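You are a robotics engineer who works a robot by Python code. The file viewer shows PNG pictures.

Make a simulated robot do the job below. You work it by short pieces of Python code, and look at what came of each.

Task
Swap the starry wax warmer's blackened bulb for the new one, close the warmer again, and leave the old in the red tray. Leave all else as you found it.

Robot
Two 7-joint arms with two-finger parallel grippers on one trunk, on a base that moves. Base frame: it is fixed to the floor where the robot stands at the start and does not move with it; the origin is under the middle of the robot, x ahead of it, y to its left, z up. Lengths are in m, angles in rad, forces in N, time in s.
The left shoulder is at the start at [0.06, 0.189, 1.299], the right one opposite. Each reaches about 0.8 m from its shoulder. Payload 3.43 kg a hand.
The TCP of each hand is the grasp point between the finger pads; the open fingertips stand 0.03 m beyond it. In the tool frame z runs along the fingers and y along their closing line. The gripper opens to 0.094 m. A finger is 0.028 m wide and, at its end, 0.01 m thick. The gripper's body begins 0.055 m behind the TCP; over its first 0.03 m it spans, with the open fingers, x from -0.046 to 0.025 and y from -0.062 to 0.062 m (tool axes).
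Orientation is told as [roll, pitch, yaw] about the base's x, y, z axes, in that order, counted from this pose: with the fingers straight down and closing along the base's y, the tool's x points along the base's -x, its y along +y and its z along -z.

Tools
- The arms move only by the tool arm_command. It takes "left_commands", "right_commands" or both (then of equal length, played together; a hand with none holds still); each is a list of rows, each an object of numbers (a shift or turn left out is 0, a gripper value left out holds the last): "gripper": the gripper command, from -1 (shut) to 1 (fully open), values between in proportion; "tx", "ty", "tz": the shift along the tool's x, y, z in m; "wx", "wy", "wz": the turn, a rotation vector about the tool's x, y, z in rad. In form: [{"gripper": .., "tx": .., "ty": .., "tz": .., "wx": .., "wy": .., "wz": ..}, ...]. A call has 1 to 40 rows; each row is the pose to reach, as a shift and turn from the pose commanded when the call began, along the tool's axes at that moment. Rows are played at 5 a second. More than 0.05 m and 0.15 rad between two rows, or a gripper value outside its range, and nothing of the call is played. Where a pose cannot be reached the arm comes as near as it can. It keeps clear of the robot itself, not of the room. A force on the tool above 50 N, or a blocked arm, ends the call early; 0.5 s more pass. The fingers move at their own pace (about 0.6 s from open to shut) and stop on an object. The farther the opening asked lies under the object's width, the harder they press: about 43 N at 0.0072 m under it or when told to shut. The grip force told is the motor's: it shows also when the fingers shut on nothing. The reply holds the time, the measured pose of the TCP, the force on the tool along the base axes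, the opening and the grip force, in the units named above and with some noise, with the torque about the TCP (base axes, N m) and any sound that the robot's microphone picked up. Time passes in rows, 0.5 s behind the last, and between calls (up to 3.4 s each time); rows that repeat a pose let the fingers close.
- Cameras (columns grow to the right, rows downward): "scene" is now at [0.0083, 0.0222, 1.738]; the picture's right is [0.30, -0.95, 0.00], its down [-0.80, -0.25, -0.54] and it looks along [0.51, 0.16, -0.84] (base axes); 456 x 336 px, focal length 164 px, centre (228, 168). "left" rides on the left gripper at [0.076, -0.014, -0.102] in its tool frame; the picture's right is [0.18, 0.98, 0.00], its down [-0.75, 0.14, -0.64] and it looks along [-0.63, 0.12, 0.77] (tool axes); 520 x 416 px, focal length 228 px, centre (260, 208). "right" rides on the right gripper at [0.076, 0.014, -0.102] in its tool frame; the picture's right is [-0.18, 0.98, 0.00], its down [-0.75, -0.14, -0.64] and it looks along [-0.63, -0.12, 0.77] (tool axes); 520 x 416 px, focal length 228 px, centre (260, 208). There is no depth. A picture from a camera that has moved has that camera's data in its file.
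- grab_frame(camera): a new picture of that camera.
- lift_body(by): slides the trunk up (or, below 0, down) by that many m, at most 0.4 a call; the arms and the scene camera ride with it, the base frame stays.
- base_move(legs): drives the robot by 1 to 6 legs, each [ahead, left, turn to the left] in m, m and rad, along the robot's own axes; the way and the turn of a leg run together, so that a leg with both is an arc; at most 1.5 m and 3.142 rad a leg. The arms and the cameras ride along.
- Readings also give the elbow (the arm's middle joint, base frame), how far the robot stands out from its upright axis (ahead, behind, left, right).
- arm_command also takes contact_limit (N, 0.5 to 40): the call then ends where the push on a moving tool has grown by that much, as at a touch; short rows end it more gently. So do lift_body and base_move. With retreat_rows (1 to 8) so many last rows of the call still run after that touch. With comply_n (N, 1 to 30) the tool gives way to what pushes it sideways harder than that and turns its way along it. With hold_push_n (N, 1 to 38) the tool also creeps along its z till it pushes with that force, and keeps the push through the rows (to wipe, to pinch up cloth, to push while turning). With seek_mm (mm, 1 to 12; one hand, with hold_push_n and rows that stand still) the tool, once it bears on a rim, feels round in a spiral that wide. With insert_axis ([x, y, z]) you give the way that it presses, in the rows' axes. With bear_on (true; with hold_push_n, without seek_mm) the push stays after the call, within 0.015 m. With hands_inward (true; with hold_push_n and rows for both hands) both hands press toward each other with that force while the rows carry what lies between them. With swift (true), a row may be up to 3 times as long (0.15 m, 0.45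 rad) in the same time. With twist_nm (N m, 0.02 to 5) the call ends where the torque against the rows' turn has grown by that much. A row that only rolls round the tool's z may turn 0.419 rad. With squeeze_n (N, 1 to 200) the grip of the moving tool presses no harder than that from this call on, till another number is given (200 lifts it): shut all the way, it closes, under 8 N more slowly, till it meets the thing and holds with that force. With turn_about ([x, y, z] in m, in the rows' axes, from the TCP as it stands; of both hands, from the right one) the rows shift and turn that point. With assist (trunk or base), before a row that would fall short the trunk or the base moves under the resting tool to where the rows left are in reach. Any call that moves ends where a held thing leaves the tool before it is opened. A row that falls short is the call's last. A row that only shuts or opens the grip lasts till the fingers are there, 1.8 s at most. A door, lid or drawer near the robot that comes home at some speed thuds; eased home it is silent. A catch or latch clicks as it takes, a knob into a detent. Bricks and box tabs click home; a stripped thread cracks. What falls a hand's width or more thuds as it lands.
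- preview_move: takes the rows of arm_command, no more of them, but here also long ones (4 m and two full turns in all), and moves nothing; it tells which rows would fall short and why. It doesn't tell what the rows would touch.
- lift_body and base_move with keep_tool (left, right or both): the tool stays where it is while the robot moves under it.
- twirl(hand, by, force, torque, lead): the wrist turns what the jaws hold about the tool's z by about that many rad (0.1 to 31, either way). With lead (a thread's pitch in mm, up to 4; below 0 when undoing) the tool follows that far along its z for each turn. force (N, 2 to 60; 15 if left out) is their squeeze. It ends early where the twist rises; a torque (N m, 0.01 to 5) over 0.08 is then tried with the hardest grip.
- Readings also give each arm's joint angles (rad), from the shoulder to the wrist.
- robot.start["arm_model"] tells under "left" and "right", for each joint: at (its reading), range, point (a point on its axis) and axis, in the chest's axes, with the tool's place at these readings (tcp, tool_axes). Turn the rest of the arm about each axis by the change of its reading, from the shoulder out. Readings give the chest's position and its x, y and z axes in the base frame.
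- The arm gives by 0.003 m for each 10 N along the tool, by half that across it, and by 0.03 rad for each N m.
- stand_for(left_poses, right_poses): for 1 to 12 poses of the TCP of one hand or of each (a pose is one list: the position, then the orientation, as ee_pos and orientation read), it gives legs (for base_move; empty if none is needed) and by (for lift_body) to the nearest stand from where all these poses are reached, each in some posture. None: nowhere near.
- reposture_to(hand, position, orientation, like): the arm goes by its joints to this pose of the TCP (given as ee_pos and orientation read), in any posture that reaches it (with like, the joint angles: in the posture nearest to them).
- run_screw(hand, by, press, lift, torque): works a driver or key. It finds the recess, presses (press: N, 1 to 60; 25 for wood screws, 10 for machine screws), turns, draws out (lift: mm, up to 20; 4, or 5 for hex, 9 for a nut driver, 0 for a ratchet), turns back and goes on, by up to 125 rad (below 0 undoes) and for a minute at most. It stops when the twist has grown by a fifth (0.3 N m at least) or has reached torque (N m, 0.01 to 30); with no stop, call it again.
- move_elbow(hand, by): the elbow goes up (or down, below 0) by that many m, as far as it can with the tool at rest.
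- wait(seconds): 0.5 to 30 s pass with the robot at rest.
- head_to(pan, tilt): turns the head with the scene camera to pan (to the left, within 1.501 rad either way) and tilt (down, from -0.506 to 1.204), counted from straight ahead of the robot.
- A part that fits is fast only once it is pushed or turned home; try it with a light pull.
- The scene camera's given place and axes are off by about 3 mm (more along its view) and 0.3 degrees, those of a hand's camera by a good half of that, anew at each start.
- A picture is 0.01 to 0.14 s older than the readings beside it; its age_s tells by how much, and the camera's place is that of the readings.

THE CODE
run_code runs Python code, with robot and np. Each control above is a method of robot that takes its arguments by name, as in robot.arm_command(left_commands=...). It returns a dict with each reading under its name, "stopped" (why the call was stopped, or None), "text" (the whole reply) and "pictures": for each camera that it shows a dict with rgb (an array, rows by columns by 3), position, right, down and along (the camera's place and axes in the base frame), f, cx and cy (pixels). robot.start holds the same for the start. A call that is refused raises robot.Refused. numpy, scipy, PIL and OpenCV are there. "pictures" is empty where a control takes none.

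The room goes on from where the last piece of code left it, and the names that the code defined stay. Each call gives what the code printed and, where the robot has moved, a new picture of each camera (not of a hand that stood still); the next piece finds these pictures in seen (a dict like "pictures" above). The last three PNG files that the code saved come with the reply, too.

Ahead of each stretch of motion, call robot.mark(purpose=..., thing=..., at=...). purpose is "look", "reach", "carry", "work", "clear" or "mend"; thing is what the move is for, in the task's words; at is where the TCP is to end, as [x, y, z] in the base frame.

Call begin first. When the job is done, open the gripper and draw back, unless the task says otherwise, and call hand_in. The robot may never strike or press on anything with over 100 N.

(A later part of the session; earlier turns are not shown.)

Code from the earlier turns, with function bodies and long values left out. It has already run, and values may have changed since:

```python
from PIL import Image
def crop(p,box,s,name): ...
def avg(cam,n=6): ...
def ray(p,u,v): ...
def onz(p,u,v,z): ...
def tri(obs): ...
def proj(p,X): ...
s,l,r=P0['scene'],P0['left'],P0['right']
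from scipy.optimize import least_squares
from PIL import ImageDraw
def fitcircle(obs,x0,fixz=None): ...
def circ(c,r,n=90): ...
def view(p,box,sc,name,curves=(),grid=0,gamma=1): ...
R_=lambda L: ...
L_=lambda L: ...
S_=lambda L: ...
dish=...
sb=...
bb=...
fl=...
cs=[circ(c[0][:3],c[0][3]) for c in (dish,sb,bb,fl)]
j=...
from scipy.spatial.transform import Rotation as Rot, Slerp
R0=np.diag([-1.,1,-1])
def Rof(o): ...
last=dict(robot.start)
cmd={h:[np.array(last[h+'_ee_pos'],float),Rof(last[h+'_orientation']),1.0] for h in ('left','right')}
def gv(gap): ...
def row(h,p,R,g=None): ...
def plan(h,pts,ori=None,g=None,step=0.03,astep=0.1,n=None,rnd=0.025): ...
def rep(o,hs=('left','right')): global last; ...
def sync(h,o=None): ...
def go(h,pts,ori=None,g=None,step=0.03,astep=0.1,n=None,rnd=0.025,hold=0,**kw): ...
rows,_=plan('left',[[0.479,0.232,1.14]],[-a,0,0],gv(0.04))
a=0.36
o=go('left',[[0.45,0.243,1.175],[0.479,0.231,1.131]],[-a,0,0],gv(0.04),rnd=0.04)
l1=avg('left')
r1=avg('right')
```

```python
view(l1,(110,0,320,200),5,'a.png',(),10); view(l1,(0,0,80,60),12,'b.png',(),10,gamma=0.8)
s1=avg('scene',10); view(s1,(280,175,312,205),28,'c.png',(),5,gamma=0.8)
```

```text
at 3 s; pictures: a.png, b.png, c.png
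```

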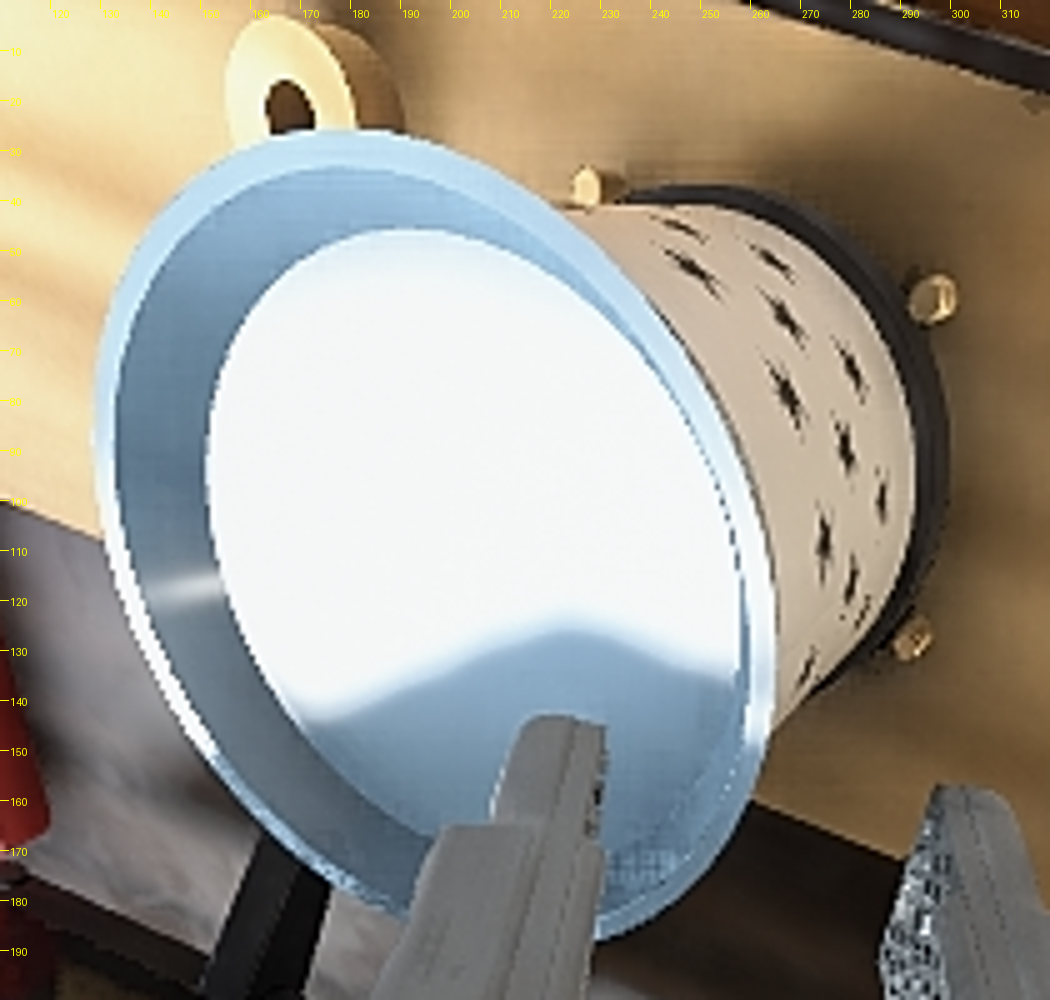

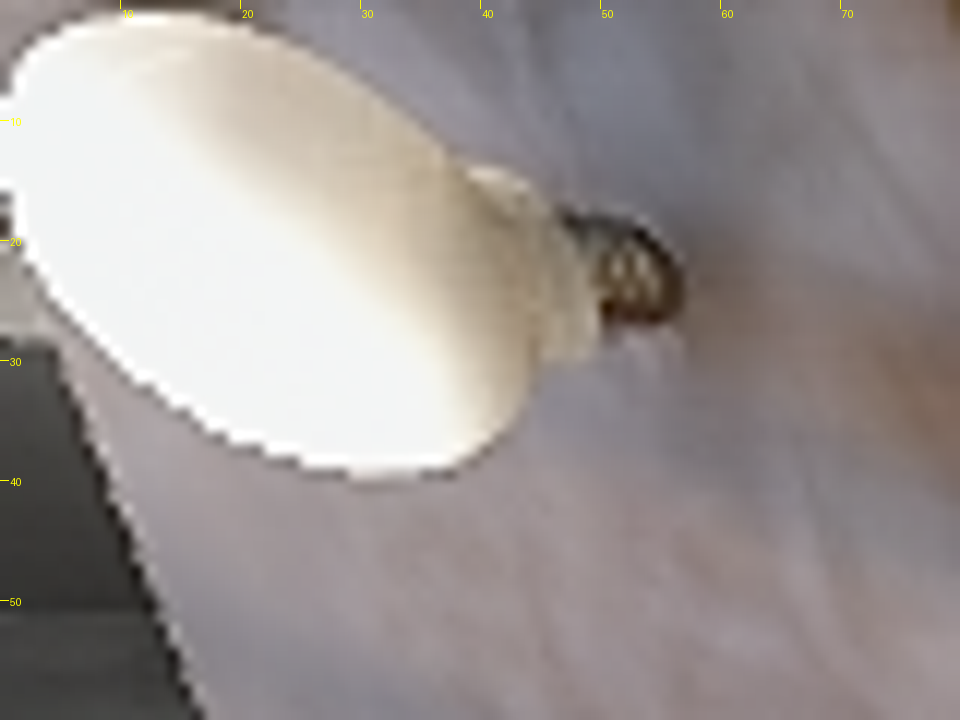

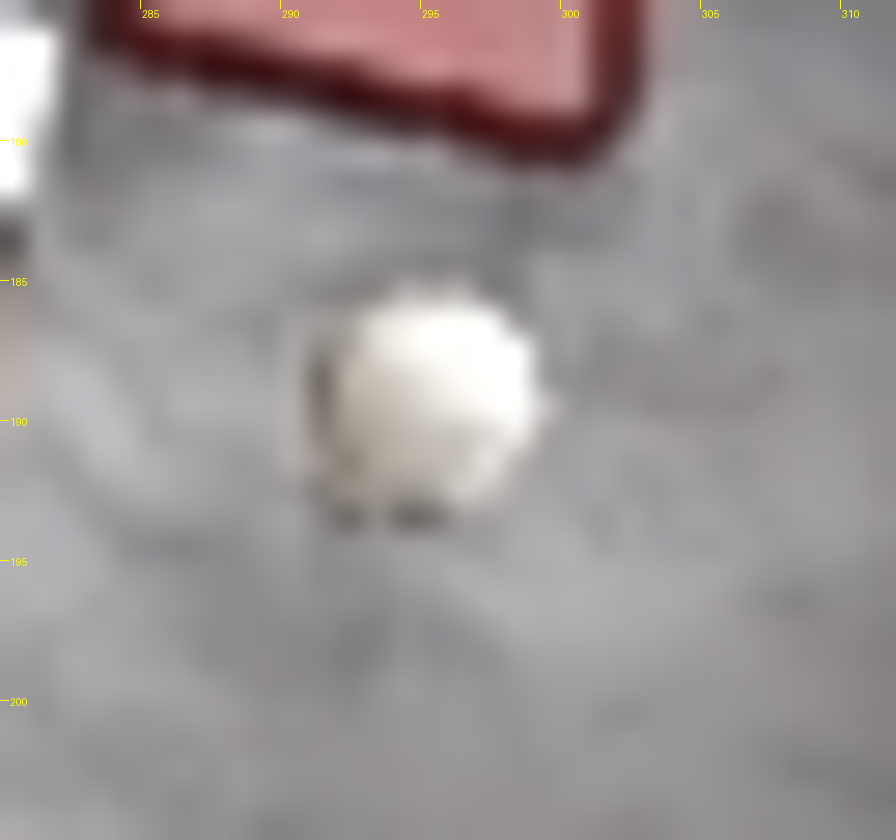

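```python
A_=lambda L:[(110+a/5,b/5) for a,b in L]
dish=fitcircle([(r,R_([(603,378),(700,338),(800,323),(900,338),(950,375),(967,425),(945,495),(880,565),(800,610)])),(l,L_([(540,447),(620,490),(690,570),(712,650),(690,720),(640,763)])),
 (l1,A_([(340,129),(200,173),(120,280),(93,430),(120,610),(200,760),(300,865),(400,918),(600,940),(700,890),(770,740),(779,620),(740,450),(650,300),(560,210),(450,147)]))],[0.479,0.145,1.07,0.06]);print(dish)
din=fitcircle([(l1,A_([(340,166),(220,203),(140,300),(115,430),(140,600),(220,750),(320,855),(720,810),(748,700),(740,560),(690,410),(590,270),(470,192)]))],[0.479,0.145,1.07,0.06],fixz=dish[0][2]);print(din)
fl=fitcircle([(r,R_([(820,345),(860,385),(865,430),(840,475),(790,520)])),(l,L_([(470,725),(540,732),(610,720),(660,680),(680,620)])),(l1,A_([(410,228),(300,262),(230,350),(207,460),(230,600),(300,725),(400,820),(520,258),(620,340),(700,460),(738,600)]))],[0.47,0.15,1.05,0.04]);print(fl)
sb=fitcircle([(r,R_([(405,197),(470,160),(540,143),(600,153),(635,175)])),(l,L_([(490,268),(560,260),(640,290),(700,355),(732,430)])),(l1,A_([(680,205),(770,228),(860,315),(910,430),(912,540),(880,620)]))],[0.47,0.15,0.94,0.05]);print(sb)
bb=fitcircle([(r,R_([(405,152),(470,120),(530,110),(590,120)])),(l,L_([(470,252),(560,226),(640,245),(700,295),(748,400)])),(l1,A_([(720,185),(800,210),(880,285),(940,400),(948,490),(925,580)]))],[0.47,0.15,0.92,0.05]);print(bb)
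print('board corners',tri([(l,735/2.2,306/2.2),(l1,1103/2.2,163/2.2)]),tri([(l,661/2.2,468/2.2),(l1,859/2.2,465/2.2)]),tri([(r,483/2.2,490/2.2),(l1,219/2.2,211/2.2)]))
bc=tri([(s1,295.3,189.2),(l1,23,21)]);print('bulb',bc)
for z in (0.905,0.912,0.92): print(onz(l1,54,23,z))
print(proj(l1,[bc[0]+[0,0,-d] for d in (0,0.02,0.04,0.05)]))
print('ring1',tri([(r,260+169/4,100+213/4),(l,80+212/5,80+208/5),(l1,168,22.5)]))
```

```text
(array([0.4812, 0.1464, 1.0681, 0.0642]), np.float64(2.03))
(array([0.4809, 0.1461, 1.0723, 0.0595]), np.float64(1.03))
(array([0.4809, 0.146 , 1.054 , 0.0522]), np.float64(2.45))
(array([0.4825, 0.1448, 0.9466, 0.0572]), np.float64(1.63))
(array([0.4822, 0.1452, 0.9255, 0.06  ]), np.float64(2.85))
board corners (array([0.404 , 0.3837, 0.9183]), [0.0004, 0.0004]) (array([0.5851, 0.3774, 0.9147]), [0.0, 0.0]) (array([ 0.5561, -0.1326,  0.923 ]), [0.0002, 0.0002])
bulb (array([ 0.4683, -0.201 ,  0.9565]), [0.0007, 0.0007])
[ 0.47089458 -0.21462692  0.905     ]
[ 0.46947885 -0.20462328  0.912     ]
[ 0.46786086 -0.19319056  0.92      ]
[[23.20476035 20.47442008]
 [38.53512695 21.4530872 ]
 [52.54275491 22.3473127 ]
 [59.10291019 22.76610297]]
ring1 (array([0.4291, 0.0316, 0.9431]), [0.0005, 0.0009, 0.0005])
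at 3 s; pictures: none, as the robot has not moved
```

```python
a=0.38
o=go('left',[[0.4815,0.2148,1.0832]],[-a,0,0],gv(0.026),step=0.015,contact_limit=5)
l2=avg('left',3); r2=avg('right',3)
view(l2,(100,0,420,280),3,'a.png',(),20); view(r2,(400,150,520,280),7,'b.png',(),20)
```

```text
t 5.3 stopped: None
left ee_pos=[0.4798, 0.2136, 1.0848] orientation=[-0.378, 0.0, -0.003] wrist_force=[0.0, 1.0, -0.4] wrist_torque=[-0.01, 0.01, -0.03] finger_gap=0.0271 finger_force=0.1 joint angles=[0.234, 0.773, 0.106, 1.696, 0.562, 0.74, -0.691]
   left joints allow a turn about the tool's z of : [2.269, -3.665]
at 5 s; pictures: scene, left, a.png, b.png
```

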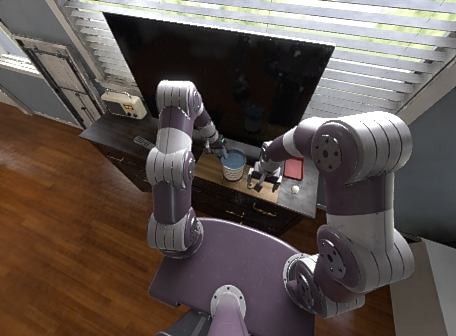

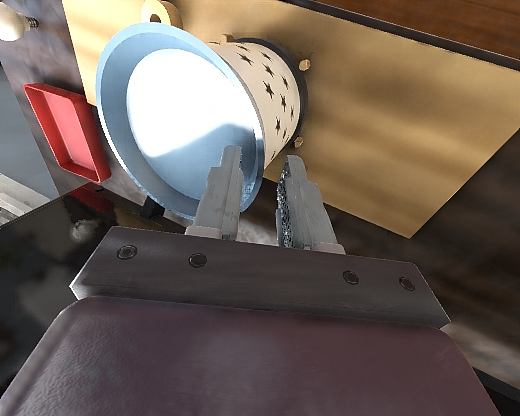

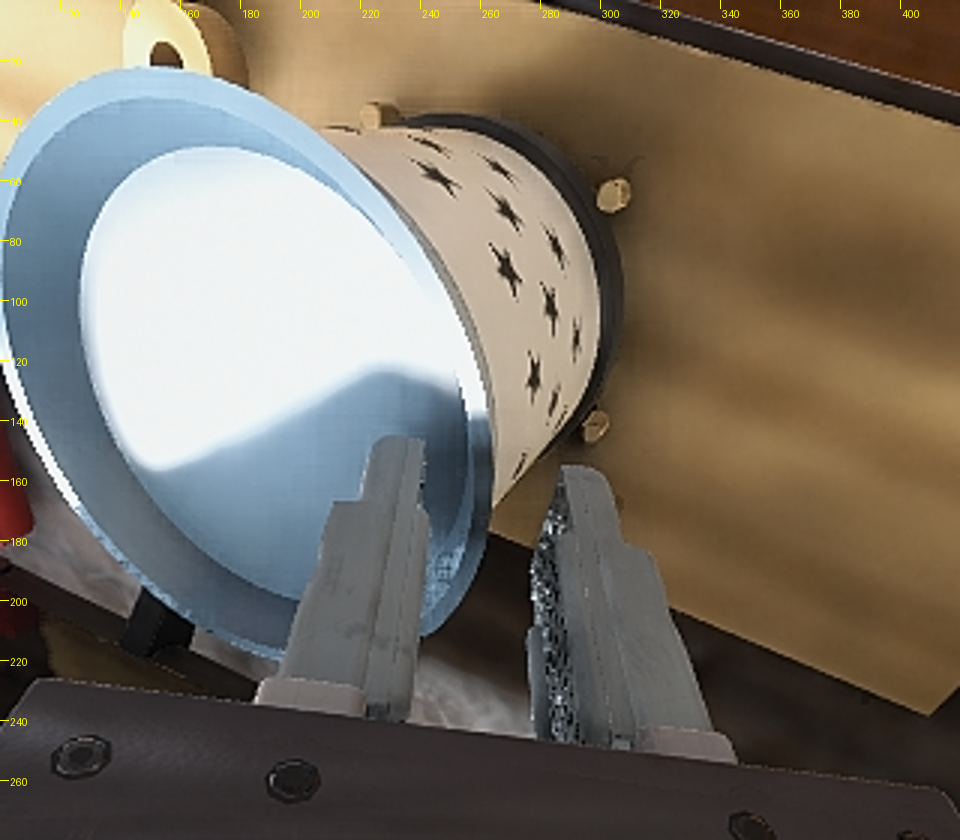

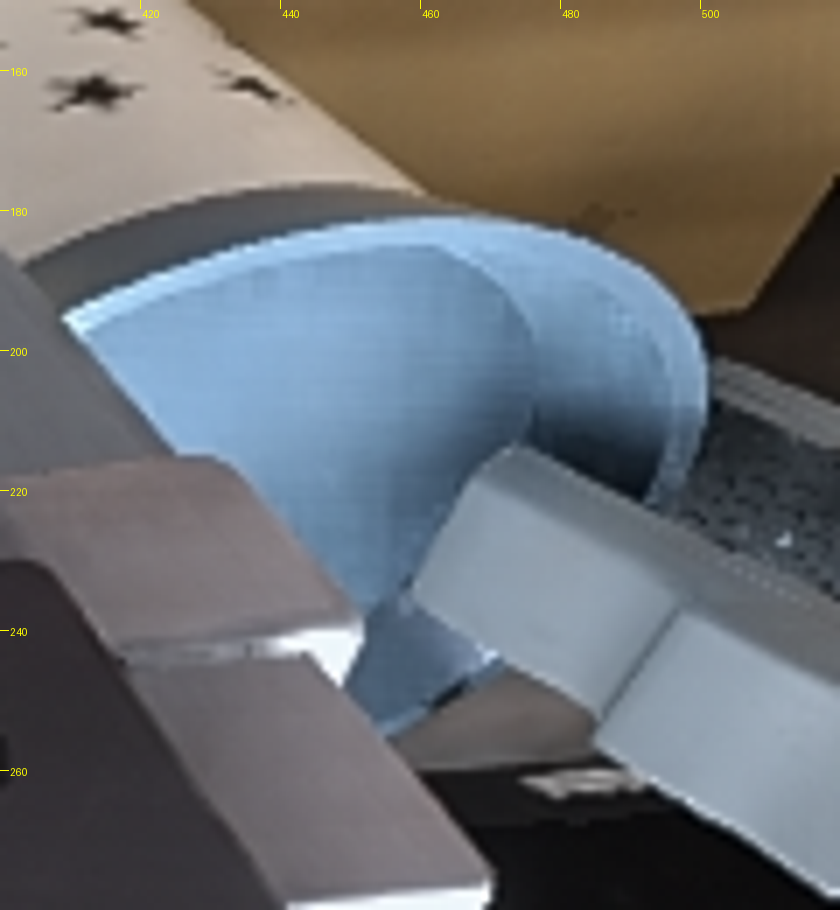

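```python
B_=lambda L:[(100+a/3,b/3) for a,b in L]
e1=A_([(340,129),(200,173),(120,280),(93,430),(120,610),(200,760),(300,865),(400,918),(600,940),(700,890),(770,740),(779,620),(740,450),(650,300),(560,210),(450,147)])
e2=B_([(140,67),(50,100),(240,85),(330,135),(400,215),(465,335),(491,450),(485,550),(440,625),(260,655),(135,588),(50,480)])
print(fitcircle([(l1,e1),(l2,e2)],[0.479,0.145,1.07,0.06]))
f1=A_([(410,228),(300,262),(230,350),(207,460),(230,600),(300,725),(400,820),(520,258),(620,340),(700,460),(738,600)])
f2=B_([(210,146),(120,185),(80,300),(95,400),(135,480),(200,555),(280,595),(300,168),(370,218)])
print(fitcircle([(l1,f1),(l2,f2)],[0.479,0.145,1.05,0.05]))
print('tip corner',tri([(l2,100+422/3,438/3),(r2,400+520/7,150+443/7)]))
p=np.array(o['left_ee_pos']);R=Rof(o['left_orientation']); print(p+R@[0.014,-0.0135,0.03], proj(l2,p+R@[0.014,-0.0135,0.03]),(100+422/3,438/3), proj(l2,p+R@[0.014,0.0135,0.03]),(100+562/3,466/3))
```

```text
(array([0.4848, 0.141 , 1.0603, 0.0674]), np.float64(2.9))
(array([0.4846, 0.1406, 1.0452, 0.0553]), np.float64(2.4))
tip corner (array([0.467 , 0.1911, 1.0627]), [0.0003, 0.0003])
[0.46572921 0.19002327 1.0619002 ] [239.62958274 143.54692751] (240.66666666666666, 146.0) [282.6586876  151.15314018] (287.33333333333337, 155.33333333333334)
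at 5 s; pictures: none, as the robot has not moved
```

```python
def fitcircle(obs,x0,fixz=None):
    def res(x):
        out=[]; z=x[2] if fixz is None else fixz
        for p,pts in obs:
            for (u,v) in pts:
                f=lambda u,v: np.linalg.norm(onz(p,u,v,z)[:2]-x[:2])-x[3]
                f0=f(u,v); g=np.hypot(f(u+.1,v)-f0,f(u,v+.1)-f0)*10
                out.append(f0/g)
        return np.array(out)
    o=least_squares(res,x0,x_scale=0.01,diff_step=1e-5)
    if fixz is not None: o.x[2]=fixz
    return o.x.round(4),float(np.sqrt((o.fun**2).mean()).round(2))
er=R_([(603,378),(700,338),(800,323),(900,338),(950,375),(967,425),(945,495),(880,565),(800,610)]); el=L_([(540,447),(620,490),(690,570),(712,650),(690,720),(640,763)])
x0=[0.479,0.145,1.07,0.06]
for nm,ob in dict(l1=[(l1,e1)],l2=[(l2,e2)],r=[(r,er)],l=[(l,el)]).items(): print(nm,[fitcircle(ob,x0,z) for z in (1.06,1.064,1.068)])
print(fitcircle([(l1,e1),(l2,e2)],x0),fitcircle([(l1,e1),(l2,e2),(l,el),(r,er)],x0))
print(fitcircle([(l1,f1),(l2,f2)],x0))
for p in (l1,l2): print(p['position'],p['along'])
```

```text
l1 [(array([0.4855, 0.1408, 1.06  , 0.0672]), 0.58), (array([0.4836, 0.1434, 1.064 , 0.0657]), 0.58), (array([0.4817, 0.146 , 1.068 , 0.0641]), 0.58)]
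l2 [(array([0.4848, 0.1406, 1.06  , 0.0679]), 0.94), (array([0.4822, 0.1439, 1.064 , 0.0657]), 0.94), (array([0.4797, 0.1471, 1.068 , 0.0635]), 0.94)]
r [(array([0.49  , 0.153 , 1.06  , 0.0681]), 0.47), (array([0.4852, 0.1496, 1.064 , 0.0666]), 0.47), (array([0.4803, 0.1462, 1.068 , 0.0651]), 0.47)]
l [(array([0.4871, 0.1436, 1.06  , 0.066 ]), 0.11), (array([0.4835, 0.1448, 1.064 , 0.0649]), 0.11), (array([0.4799, 0.1461, 1.068 , 0.0638]), 0.11)]
(array([0.4848, 0.1411, 1.0604, 0.0674]), 1.12) (array([0.4806, 0.1466, 1.0679, 0.064 ]), 1.17)
(array([0.4845, 0.1407, 1.0454, 0.0552]), 1.07)
[0.4048 0.2524 1.2318] [ 0.6313 -0.1598 -0.7589]
[0.4056 0.2401 1.1836] [ 0.6308 -0.1754 -0.7558]
at 5 s; pictures: none, as the robot has not moved
```

```python
p,R,_=cmd['left']; p1=p+R@[0,0,0.003]
rows=[row('left',p1,R,gv(0.02)),row('left',p1,R,gv(0.013)),row('left',p1,R,-1),row('left',p1,R,-1),row('left',p1,R,-1)]
o=robot.arm_command(left_commands=rows,squeeze_n=35); cmd['left']=[p1,R,-1]; rep(o,('left',))
dish_grasp=(p1.copy(),R.copy(),o['left_ee_pos'],o['left_orientation'])
l3=avg('left',3); r3=avg('right',3)
view(l3,(80,0,400,280),3,'a.png',(),20); view(r3,(400,150,520,280),7,'b.png',(),20)
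```

```text
t 7.2 stopped: None
left ee_pos=[0.4799, 0.2124, 1.0822] orientation=[-0.383, 0.0, -0.007] wrist_force=[-1.7, -1.6, -0.7] wrist_torque=[-0.09, -0.07, -0.08] finger_gap=0.0072 finger_force=33.3 joint angles=[0.232, 0.78, 0.108, 1.691, 0.569, 0.74, -0.698]
   left_mean force : [-0.74, -0.87, 0.27]
   right_mean force : [0.08, -0.23, -0.15]
   left joints allow a turn about the tool's z of : [2.269, -3.665]
at 7 s; pictures: scene, left, a.png, b.png
```

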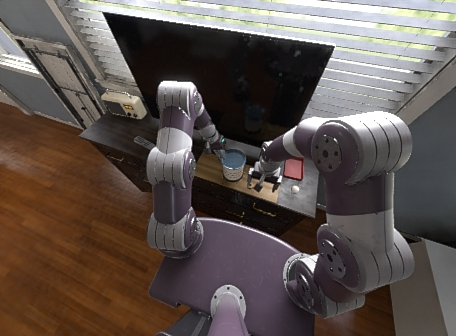

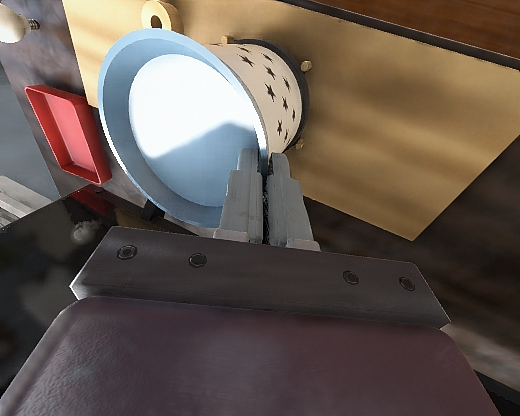

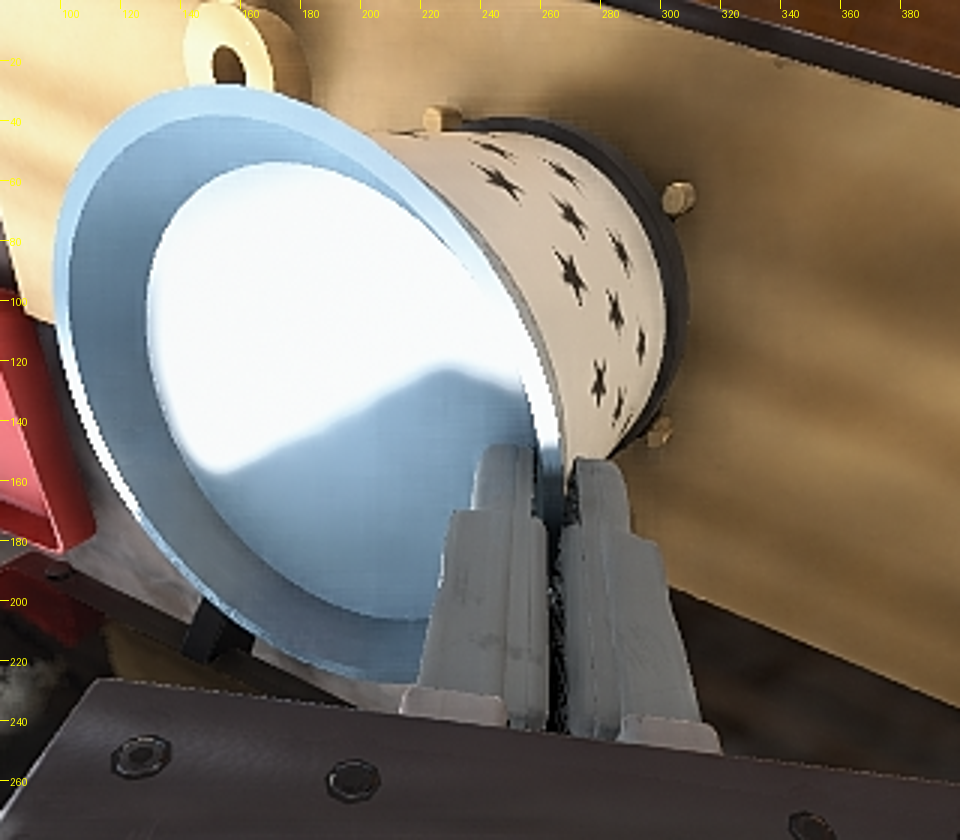

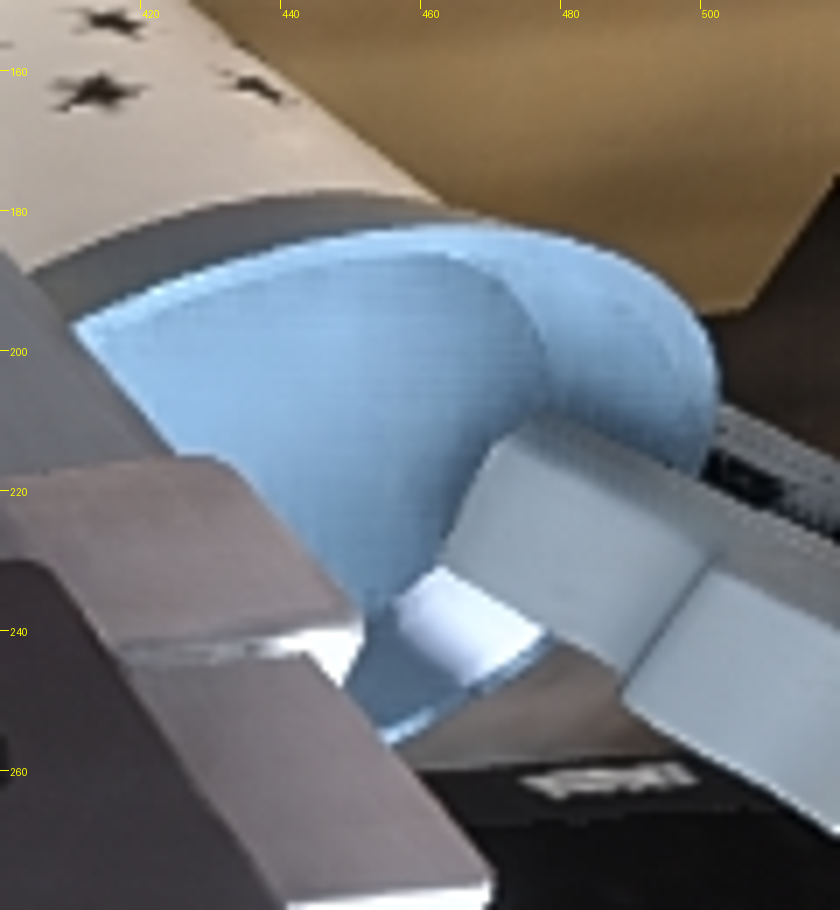

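```python
p,R,_=cmd['left']
robot.mark(purpose='carry',thing="wax warmer's dish",at=(p+[0,0,0.045]).tolist())
o=go('left',[p+[0,0,0.045]],step=0.012,hold=2)
l4=avg('left',3); r4=avg('right',3)
view(l4,(80,0,400,280),3,'a.png',(),20); view(r4,(330,110,520,280),6,'b.png',(),20)
```

```text
t 8.7 stopped: None
left ee_pos=[0.481, 0.2133, 1.1291] orientation=[-0.379, 0.004, -0.005] wrist_force=[0.3, 0.5, -3.2] wrist_torque=[0.16, 0.01, 0.01] finger_gap=0.0072 finger_force=32.5 joint angles=[0.232, 0.693, 0.072, 1.71, 0.508, 0.827, -0.614]
   left_mean force : [0.51, -0.42, -1.87]
   right_mean force : [-0.1, 0.17, -0.24]
   left joints allow a turn about the tool's z of : [2.269, -3.491]
at 9 s; pictures: scene, left, a.png, b.png
```

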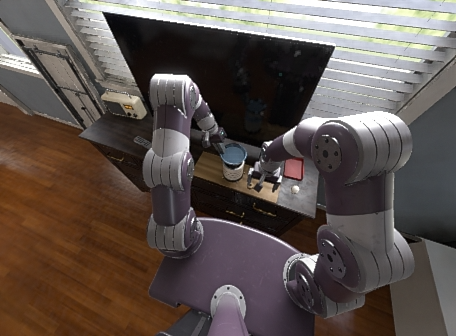

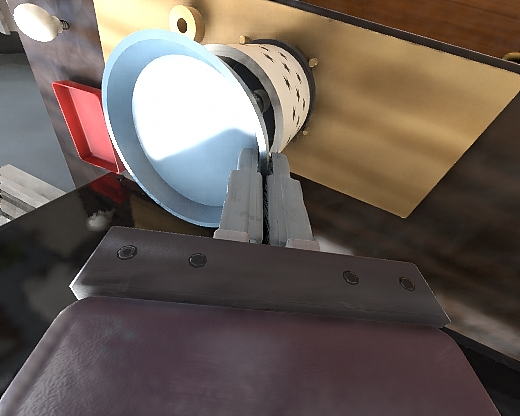

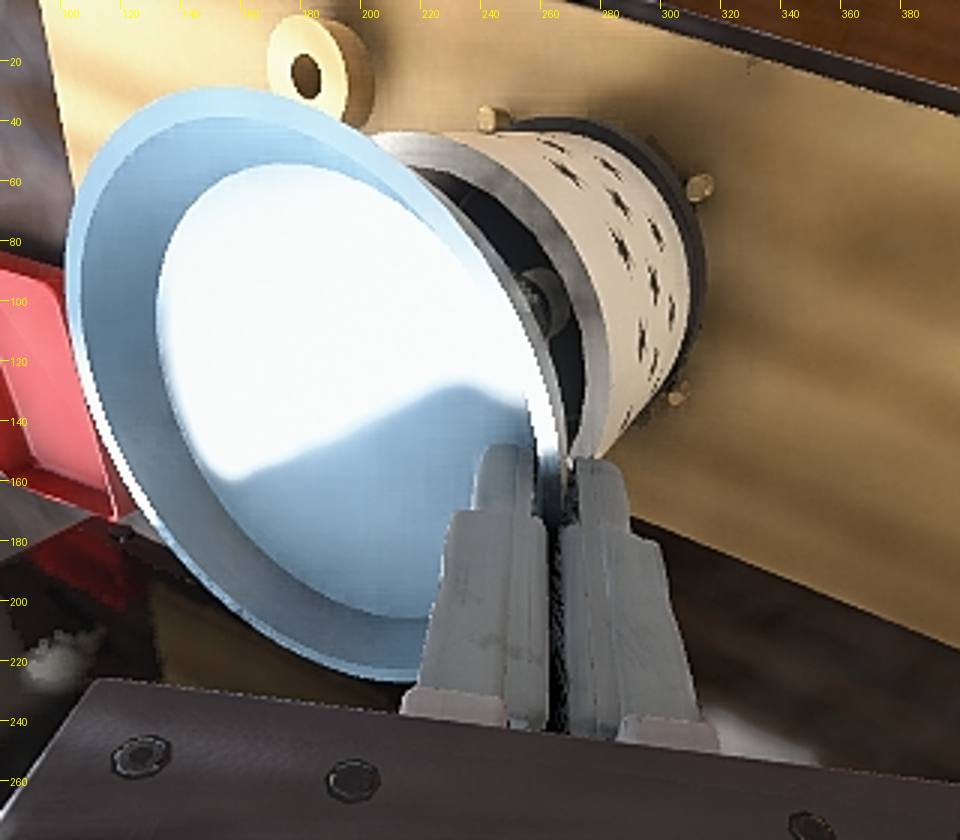

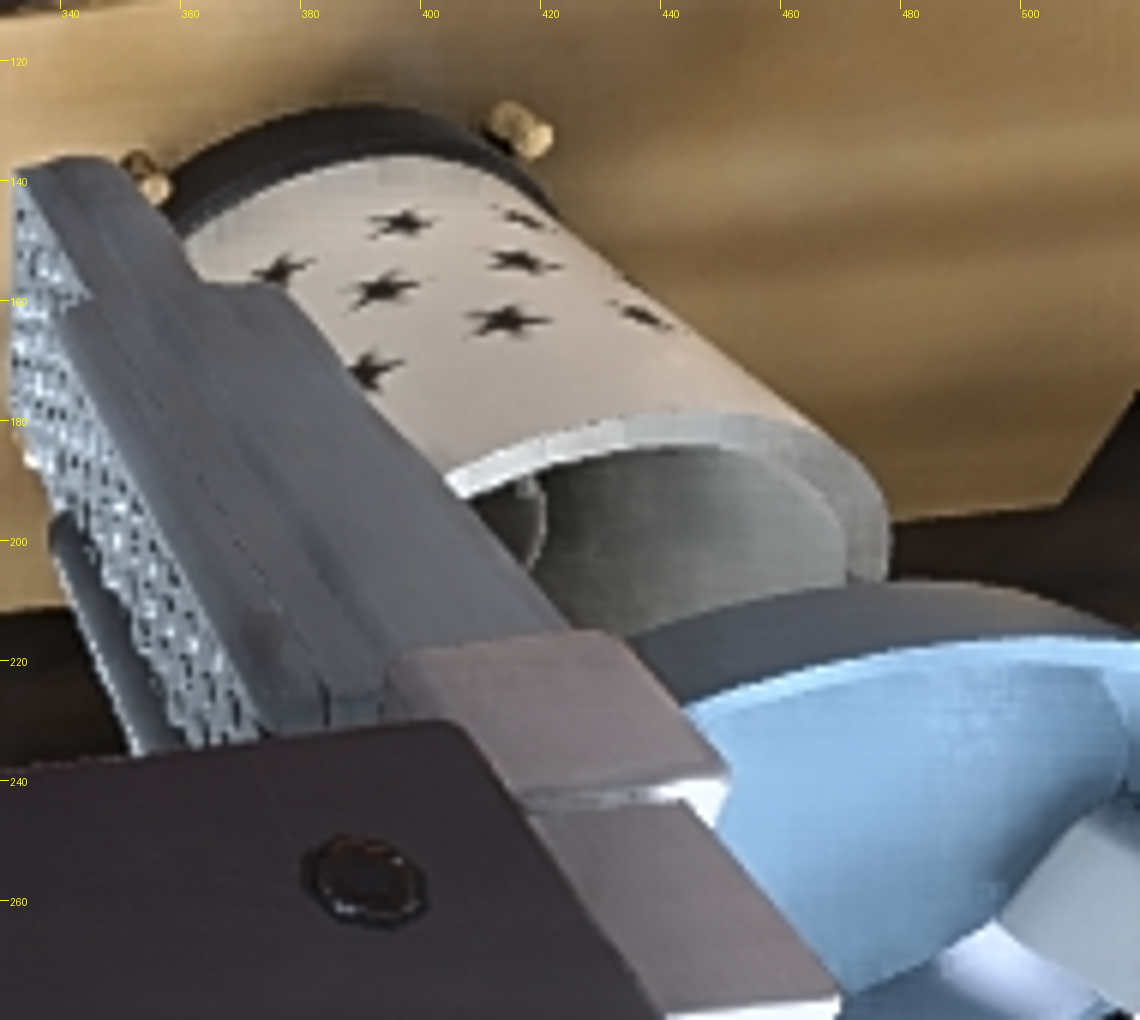

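```python
p,R,_=cmd['left']
dz=dish_grasp[0][2]-0.13
rl,el_=plan('left',[[0.488,0.372,p[2]],[0.488,0.372,dz+0.025]],step=0.025,rnd=0.035)
rr,er_=plan('right',[[0.481,0.147,1.125]],[0,0,0],gv(0.056),step=0.028)
n=max(len(rl),len(rr)+7)
rl+= [rl[-1]]*(n-len(rl)); rr=[dict(tx=0.)]*(n-len(rr))+rr
print(n,robot.preview_move(left_commands=rl,right_commands=rr)['text'])
robot.mark(purpose='carry',thing="wax warmer's dish",at=[0.488,0.372,float(dz)])
o=robot.arm_command(left_commands=rl,right_commands=rr); cmd['left']=el_; cmd['right']=er_; rep(o)
l5=avg('left',3); r5=avg('right',6)
view(l5,(0,0,420,280),2.6,'a.png',(),20); view(r5,(160,0,380,200),5,'b.png',(),10,gamma=0.7)
```

```text
17 left hand would fall short: row 6, 7, 8, 9, 10 (row 6: joint 6 at its end (1 is at the shoulder); short by 0.006 m and 0.0 rad; another posture of the arm reaches the last pose; with assist the robot looks for a place from which the rows are in reach)
right hand would fall short: row 16, 17 (row 16: joint 6 at its end (1 is at the shoulder); short by 0.003 m and 0.0 rad; the last pose is in reach with the trunk moved by 0.05 m; with assist the robot looks for a place from which the rows are in reach)
t 11.3 stopped: None
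left ee_pos=[0.4856, 0.3145, 1.1258] orientation=[-0.378, -0.005, 0.001] wrist_force=[-0.4, 0.3, -2.9] wrist_torque=[0.1, 0.0, 0.02] finger_gap=0.0072 finger_force=32.8 joint angles=[0.442, 0.796, 0.04, 1.545, 0.419, 0.963, -0.717]
right ee_pos=[0.3486, -0.0146, 1.1391] orientation=[-0.003, 0.002, 0.0] wrist_force=[-0.4, -0.4, -0.3] wrist_torque=[-0.04, -0.01, 0.0] finger_gap=0.0938 finger_force=0.0 joint angles=[-0.543, 0.297, 0.326, 1.983, 0.0, 0.538, 0.543]
   left hand out of reach, approached as far as the arm can : row 7 (row 7: joint 3, 6 at its end (1 is at the shoulder); short by 0.025 m and 0.017 rad)
   left joints allow a turn about the tool's z of : [2.269, -3.665]
   right joints allow a turn about the tool's z of : [2.443, -3.491]
at 11 s; pictures: scene, left, a.png, b.png
```

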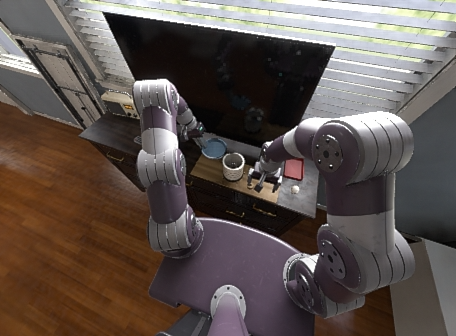

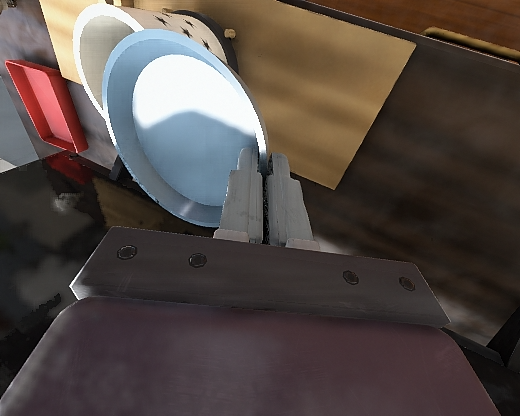

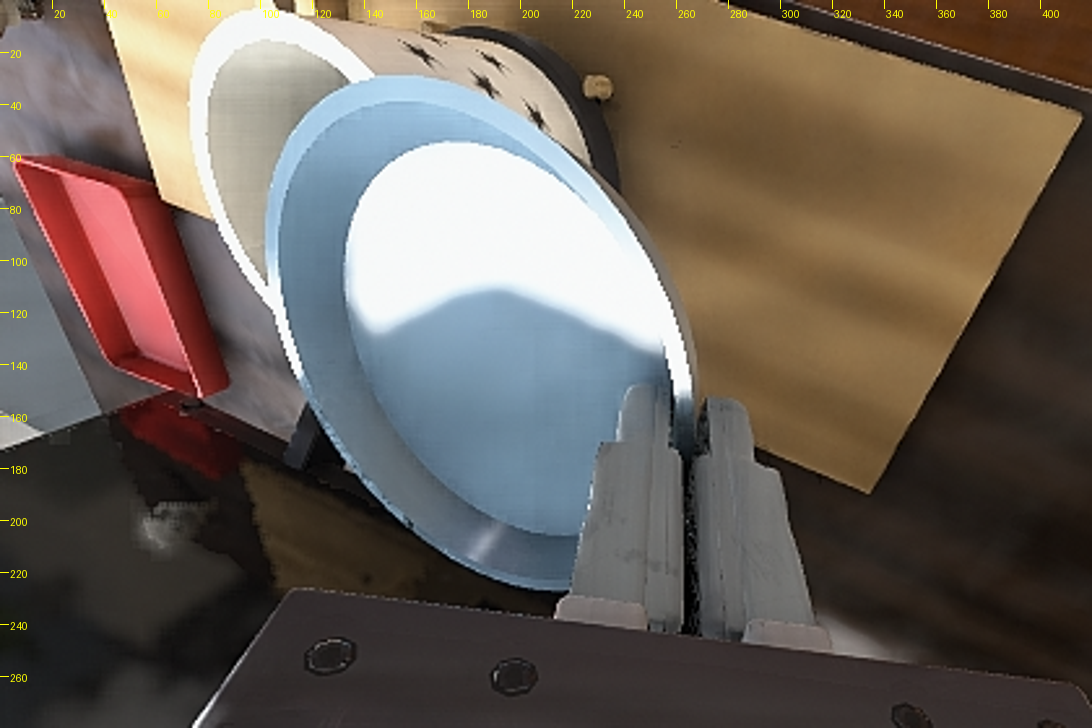

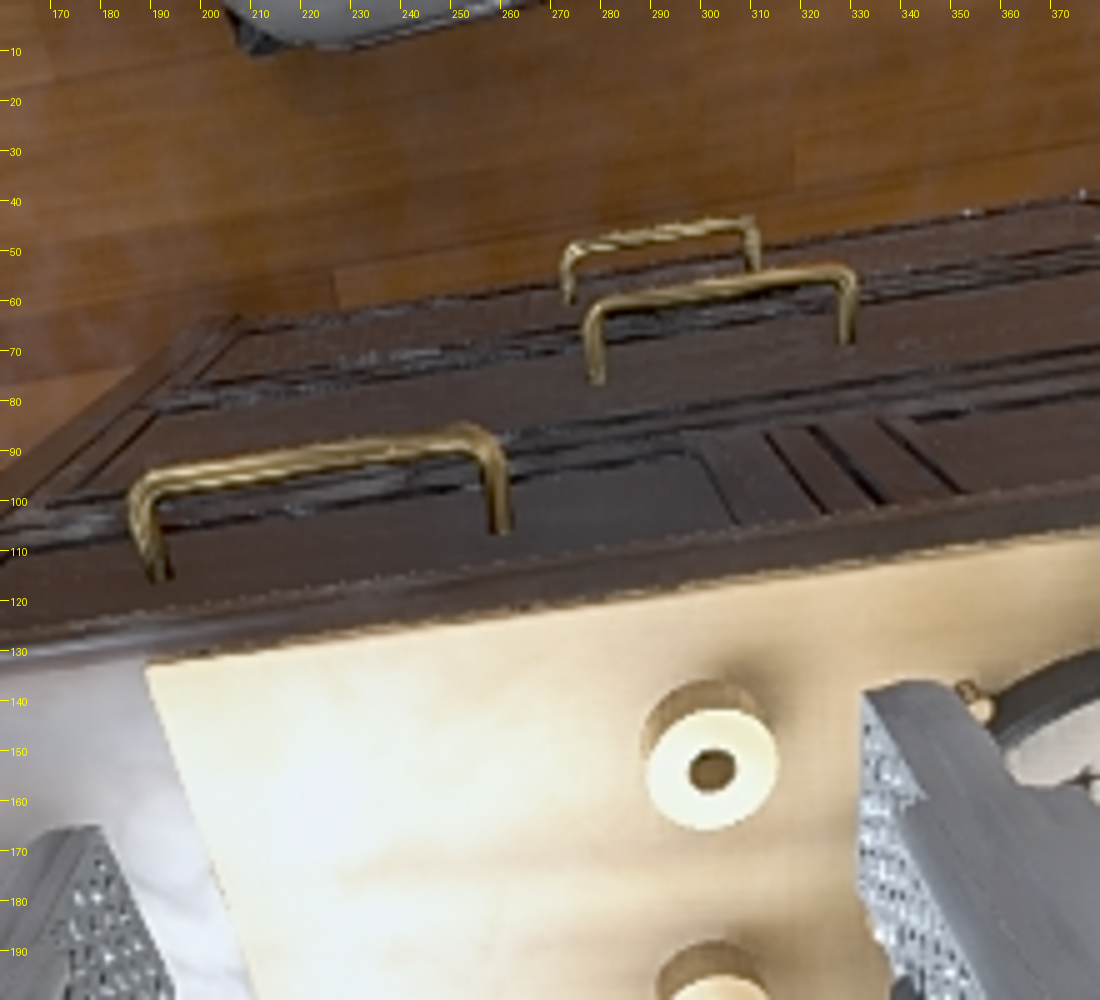

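```python
sync('left');sync('right');cmd['right'][2]=1.0
AM=robot.start['arm_model']
def fk(h,q):
    m=AM[h]; T=np.eye(4)
    for i in range(7):
        Rm=Rot.from_rotvec(np.array(m['axis'][i])*(q[i]-m['at'][i])).as_matrix(); pt=np.array(m['point'][i])
        A=np.eye(4);A[:3,:3]=Rm;A[:3,3]=pt-Rm@pt;T=T@A
    return T[:3,:3]@m['tcp']+T[:3,3], T[:3,:3]@np.array(m['tool_axes']).T
def ik(h,p,ori,up,q0):
    Rt=Rof(ori); rg=np.array(AM[h]['range']); c=np.array([0.002,0.001,1.298+up])
    def res(q):
        a,b=fk(h,q); return np.r_[(a+c-p)*10,Rot.from_matrix(b.T@Rt).as_rotvec(),0.01*(q-q0)]
    o=least_squares(res,np.clip(q0,rg[:,0]+1e-3,rg[:,1]-1e-3),bounds=(rg[:,0],rg[:,1])); return o.x.round(2),round(float(np.linalg.norm(o.fun[:6])),3)
for up in (0.05,0.08,0.11):
    print(up)
    for p in ([0.488,0.372,1.125],[0.488,0.372,0.95],[0.48,0.213,1.08]): print(' L',p,ik('left',p,[-0.38,0,0],up,np.array(last['left_joint angles'])))
    for p in ([0.481,0.147,1.14],[0.481,0.147,1.01],[0.6,-0.18,1.05],[0.6,-0.18,0.96],[0.468,-0.2,0.97]): print(' R',p,ik('right',p,[0,0,0],up,np.array(last['right_joint angles'])))
print('tray rim',tri([(l1,90/2.2,178/2.2),(s,270+462/14,150+410/14)]),tri([(l1,243/2.2,376/2.2),(l,152/2.2,497/2.2),(l5,199/2.6,397/2.6)]),tri([(l1,160/2.2,346/2.2),(l,50/2.2,488/2.2),(l5,108/2.6,355/2.6)]))
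print([onz(l1,u/2.2,v/2.2,0.94).round(3) for u,v in [(90,178),(188,208),(245,377),(160,346)]])
s5=avg('scene',8); view(s5,(190,125,260,190),14,'a.png',(),5,gamma=0.7); view(r5,(330,110,520,280),6,'b.png',(),10,gamma=0.7)
```

```text
0.05
 L [0.488, 0.372, 1.125] (array([ 0.54,  1.1 , -0.2 ,  1.51,  0.39,  0.96, -0.8 ]), 0.021)
 L [0.488, 0.372, 0.95] (array([ 0.54,  1.46,  0.03,  1.05,  0.44,  0.85, -0.88]), 0.0)
 L [0.48, 0.213, 1.08] (array([ 0.23,  0.89,  0.18,  1.61,  0.63,  0.66, -0.77]), 0.0)
 R [0.481, 0.147, 1.14] (array([-0.67,  1.11, -0.08,  1.15,  0.  ,  0.96,  0.67]), 0.001)
 R [0.481, 0.147, 1.01] (array([-0.67,  1.36,  0.04,  0.93,  0.  ,  0.81,  0.67]), 0.0)
 R [0.6, -0.18, 1.05] (array([-0.02,  1.25,  0.05,  0.99, -0.  ,  0.85,  0.02]), 0.0)
 R [0.6, -0.18, 0.96] (array([-0.02,  1.54, -0.01,  0.8 , -0.  ,  0.81,  0.02]), 0.001)
 R [0.468, -0.2, 0.97] (array([ 0.03,  1.03,  0.36,  1.47, -0.  ,  0.28, -0.03]), 0.0)
0.08
 L [0.488, 0.372, 1.125] (array([ 0.54,  1.07,  0.04,  1.32,  0.4 ,  0.96, -0.81]), 0.0)
 L [0.488, 0.372, 0.95] (array([ 0.54,  1.57,  0.01,  0.96,  0.43,  0.86, -0.87]), 0.0)
 L [0.48, 0.213, 1.08] (array([ 0.23,  0.95,  0.2 ,  1.56,  0.67,  0.62, -0.82]), 0.0)
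 R [0.481, 0.147, 1.14] (array([-0.67,  1.11,  0.05,  1.06,  0.  ,  0.92,  0.67]), 0.0)
 R [0.481, 0.147, 1.01] (array([-0.67,  1.46,  0.02,  0.87,  0.  ,  0.8 ,  0.67]), 0.0)
 R [0.6, -0.18, 1.05] (array([-0.02,  1.34,  0.04,  0.94, -0.  ,  0.83,  0.02]), 0.0)
 R [0.6, -0.18, 0.96] (array([-0.02,  1.67, -0.05,  0.68, -0.  ,  0.84,  0.02]), 0.001)
 R [0.468, -0.2, 0.97] (array([ 0.03,  1.12,  0.36,  1.4 , -0.  ,  0.26, -0.02]), 0.0)
0.11
 L [0.488, 0.372, 1.125] (array([ 0.54,  1.13,  0.05,  1.29,  0.41,  0.92, -0.83]), 0.0)
 L [0.488, 0.372, 0.95] (array([ 0.54,  1.7 , -0.02,  0.84,  0.42,  0.88, -0.86]), 0.0)
 L [0.48, 0.213, 1.08] (array([ 0.23,  1.03,  0.22,  1.51,  0.7 ,  0.59, -0.86]), 0.0)
 R [0.481, 0.147, 1.14] (array([-0.67,  1.17,  0.05,  1.04,  0.  ,  0.88,  0.67]), 0.0)
 R [0.481, 0.147, 1.01] (array([-0.67,  1.57, -0.01,  0.78,  0.  ,  0.81,  0.67]), 0.001)
 R [0.6, -0.18, 1.05] (array([-0.02,  1.43,  0.02,  0.88, -0.  ,  0.81,  0.02]), 0.0)
 R [0.6, -0.18, 0.96] (array([-0.02,  1.88, -0.14,  0.49, -0.  ,  0.92,  0.02]), 0.002)
 R [0.468, -0.2, 0.97] (array([ 0.03,  1.22,  0.34,  1.33, -0.  ,  0.25, -0.02]), 0.0)
tray rim (array([ 0.5555, -0.2422,  0.9377]), [0.0023, 0.0023]) (array([ 0.6936, -0.1285,  0.9449]), [0.0013, 0.0006, 0.001]) (array([ 0.6867, -0.2121,  0.9529]), [0.0026, 0.0015, 0.0032])
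[array([ 0.557, -0.241,  0.94 ]), array([ 0.554, -0.143,  0.94 ]), array([ 0.699, -0.131,  0.94 ]), array([ 0.703, -0.233,  0.94 ])]
at 11 s; pictures: a.png, b.png
```

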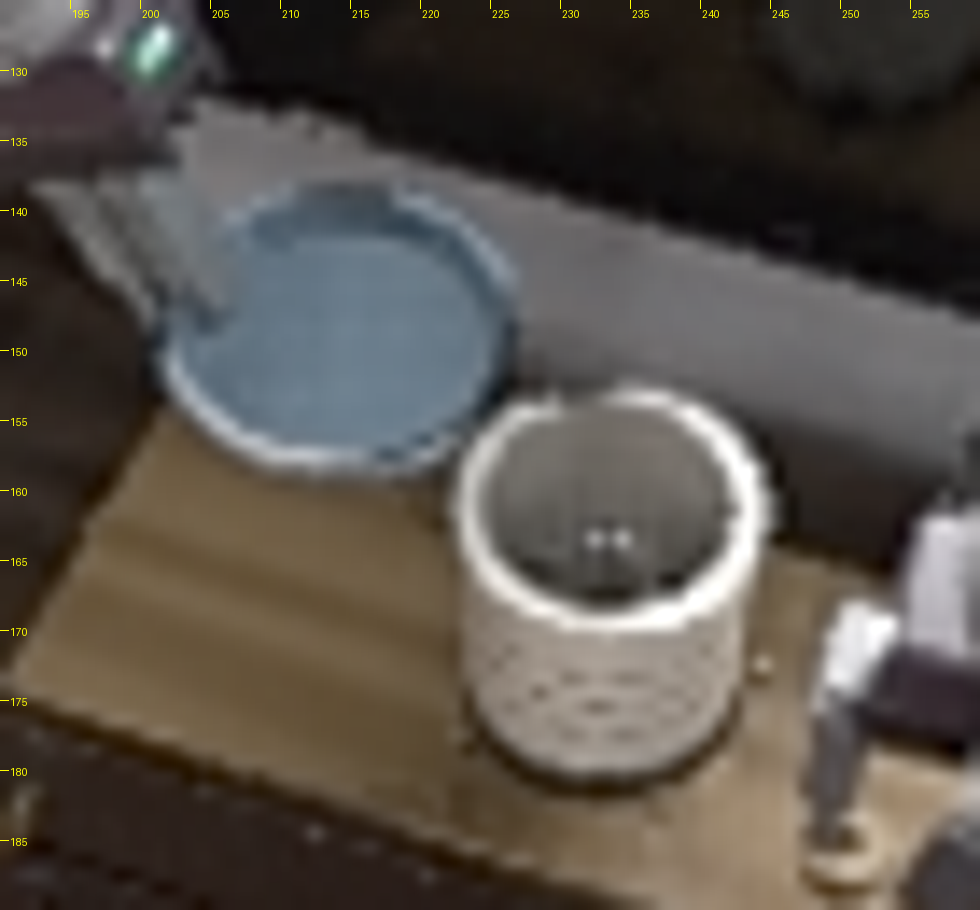

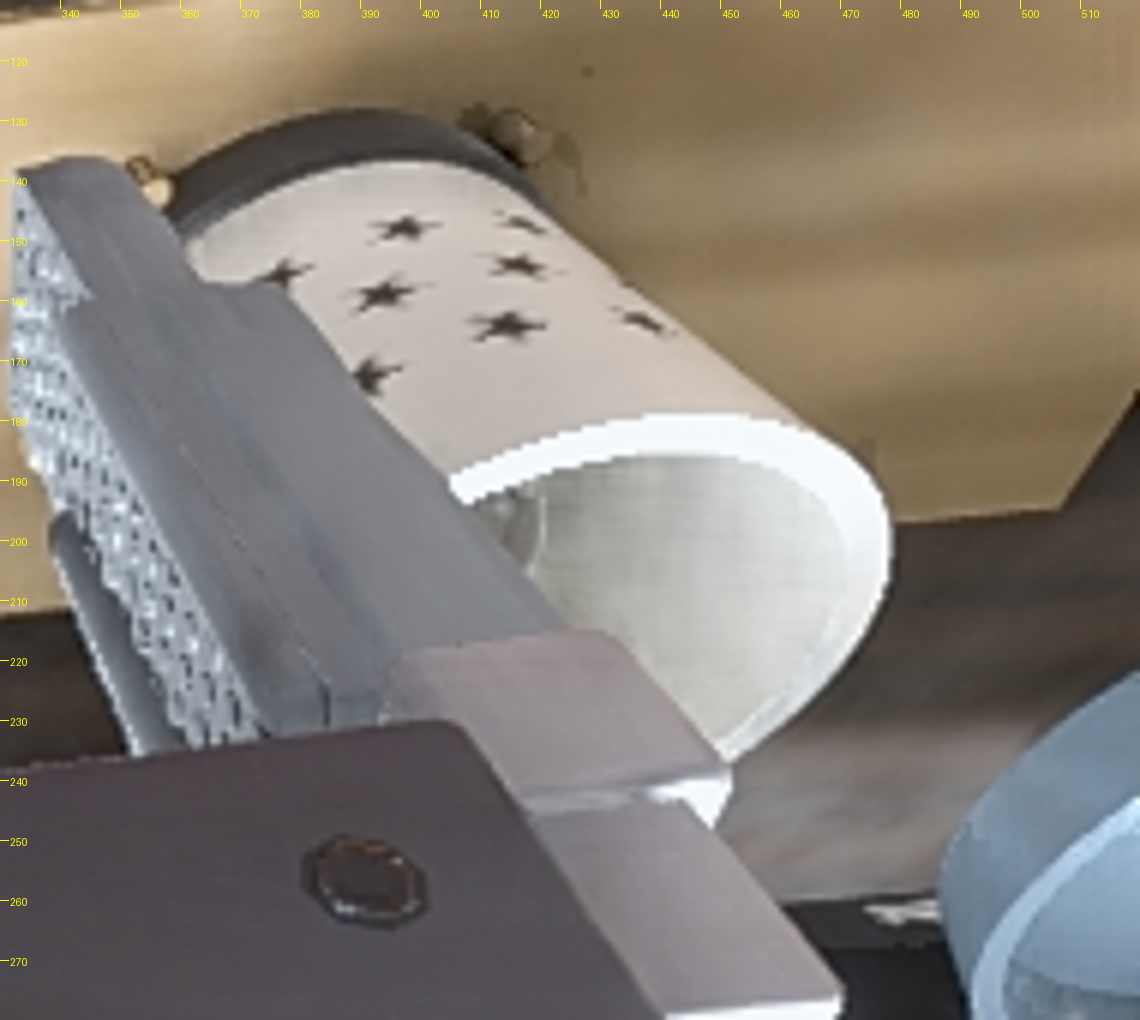

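```python
robot.mark(purpose='carry',thing="wax warmer's dish",at=[0.488,0.372,float(dz)])
o=robot.lift_body(by=0.08,keep_tool='both'); rep(o); sync('left'); sync('right')
rl,el_=plan('left',[[0.488,0.372,1.105],[0.488,0.372,dz+0.025]],[-0.38,0,0],step=0.025,rnd=0.03)
rr,er_=plan('right',[[0.481,0.147,1.125]],[0,0,0],gv(0.056),step=0.028)
n=max(len(rl),len(rr)+4)
rl+= [rl[-1]]*(n-len(rl)); rr=[dict(tx=0.)]*(n-len(rr))+rr
pv=robot.preview_move(left_commands=rl,right_commands=rr)['text']; print(pv)
if 'short' not in pv:
    o=robot.arm_command(left_commands=rl,right_commands=rr); cmd['left']=el_; cmd['right']=er_; rep(o)
    l6=avg('left',3); r6=avg('right',6)
    view(l6,(0,0,420,280),2.6,'a.png',(),20); view(r6,(160,0,380,200),5,'b.png',(),10,gamma=0.7)
```

```text
t 12.9 stopped: None
left ee_pos=[0.4845, 0.3144, 1.1256] orientation=[-0.376, -0.006, 0.003] wrist_force=[0.3, -0.3, -2.6] wrist_torque=[0.1, 0.0, -0.02] finger_gap=0.0072 finger_force=33.0 joint angles=[0.442, 0.958, 0.065, 1.515, 0.475, 0.82, -0.803]
right ee_pos=[0.3482, -0.0149, 1.1389] orientation=[-0.003, 0.003, 0.0] wrist_force=[-0.4, -0.3, 0.4] wrist_torque=[-0.04, 0.01, -0.01] finger_gap=0.0938 finger_force=0.1 joint angles=[-0.543, 0.48, 0.405, 1.944, 0.0, 0.314, 0.543]
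every row is in reach
t 16.3 stopped: None
left ee_pos=[0.4874, 0.3708, 0.9747] orientation=[-0.377, -0.005, 0.001] wrist_force=[0.4, 0.1, -0.5] wrist_torque=[0.12, -0.04, -0.03] finger_gap=0.0072 finger_force=32.6 joint angles=[0.543, 1.44, 0.054, 1.065, 0.447, 0.827, -0.887]
right ee_pos=[0.479, 0.1476, 1.1246] orientation=[-0.001, -0.005, -0.002] wrist_force=[0.7, 0.1, 0.0] wrist_torque=[0.02, 0.02, 0.01] finger_gap=0.0561 finger_force=0.0 joint angles=[-0.677, 1.103, 0.082, 1.068, -0.003, 0.881, 0.681]
   left joints allow a turn about the tool's z of : [2.094, -3.84]
   right joints allow a turn about the tool's z of : [2.269, -3.665]
at 16 s; pictures: scene, right, left, a.png, b.png
```

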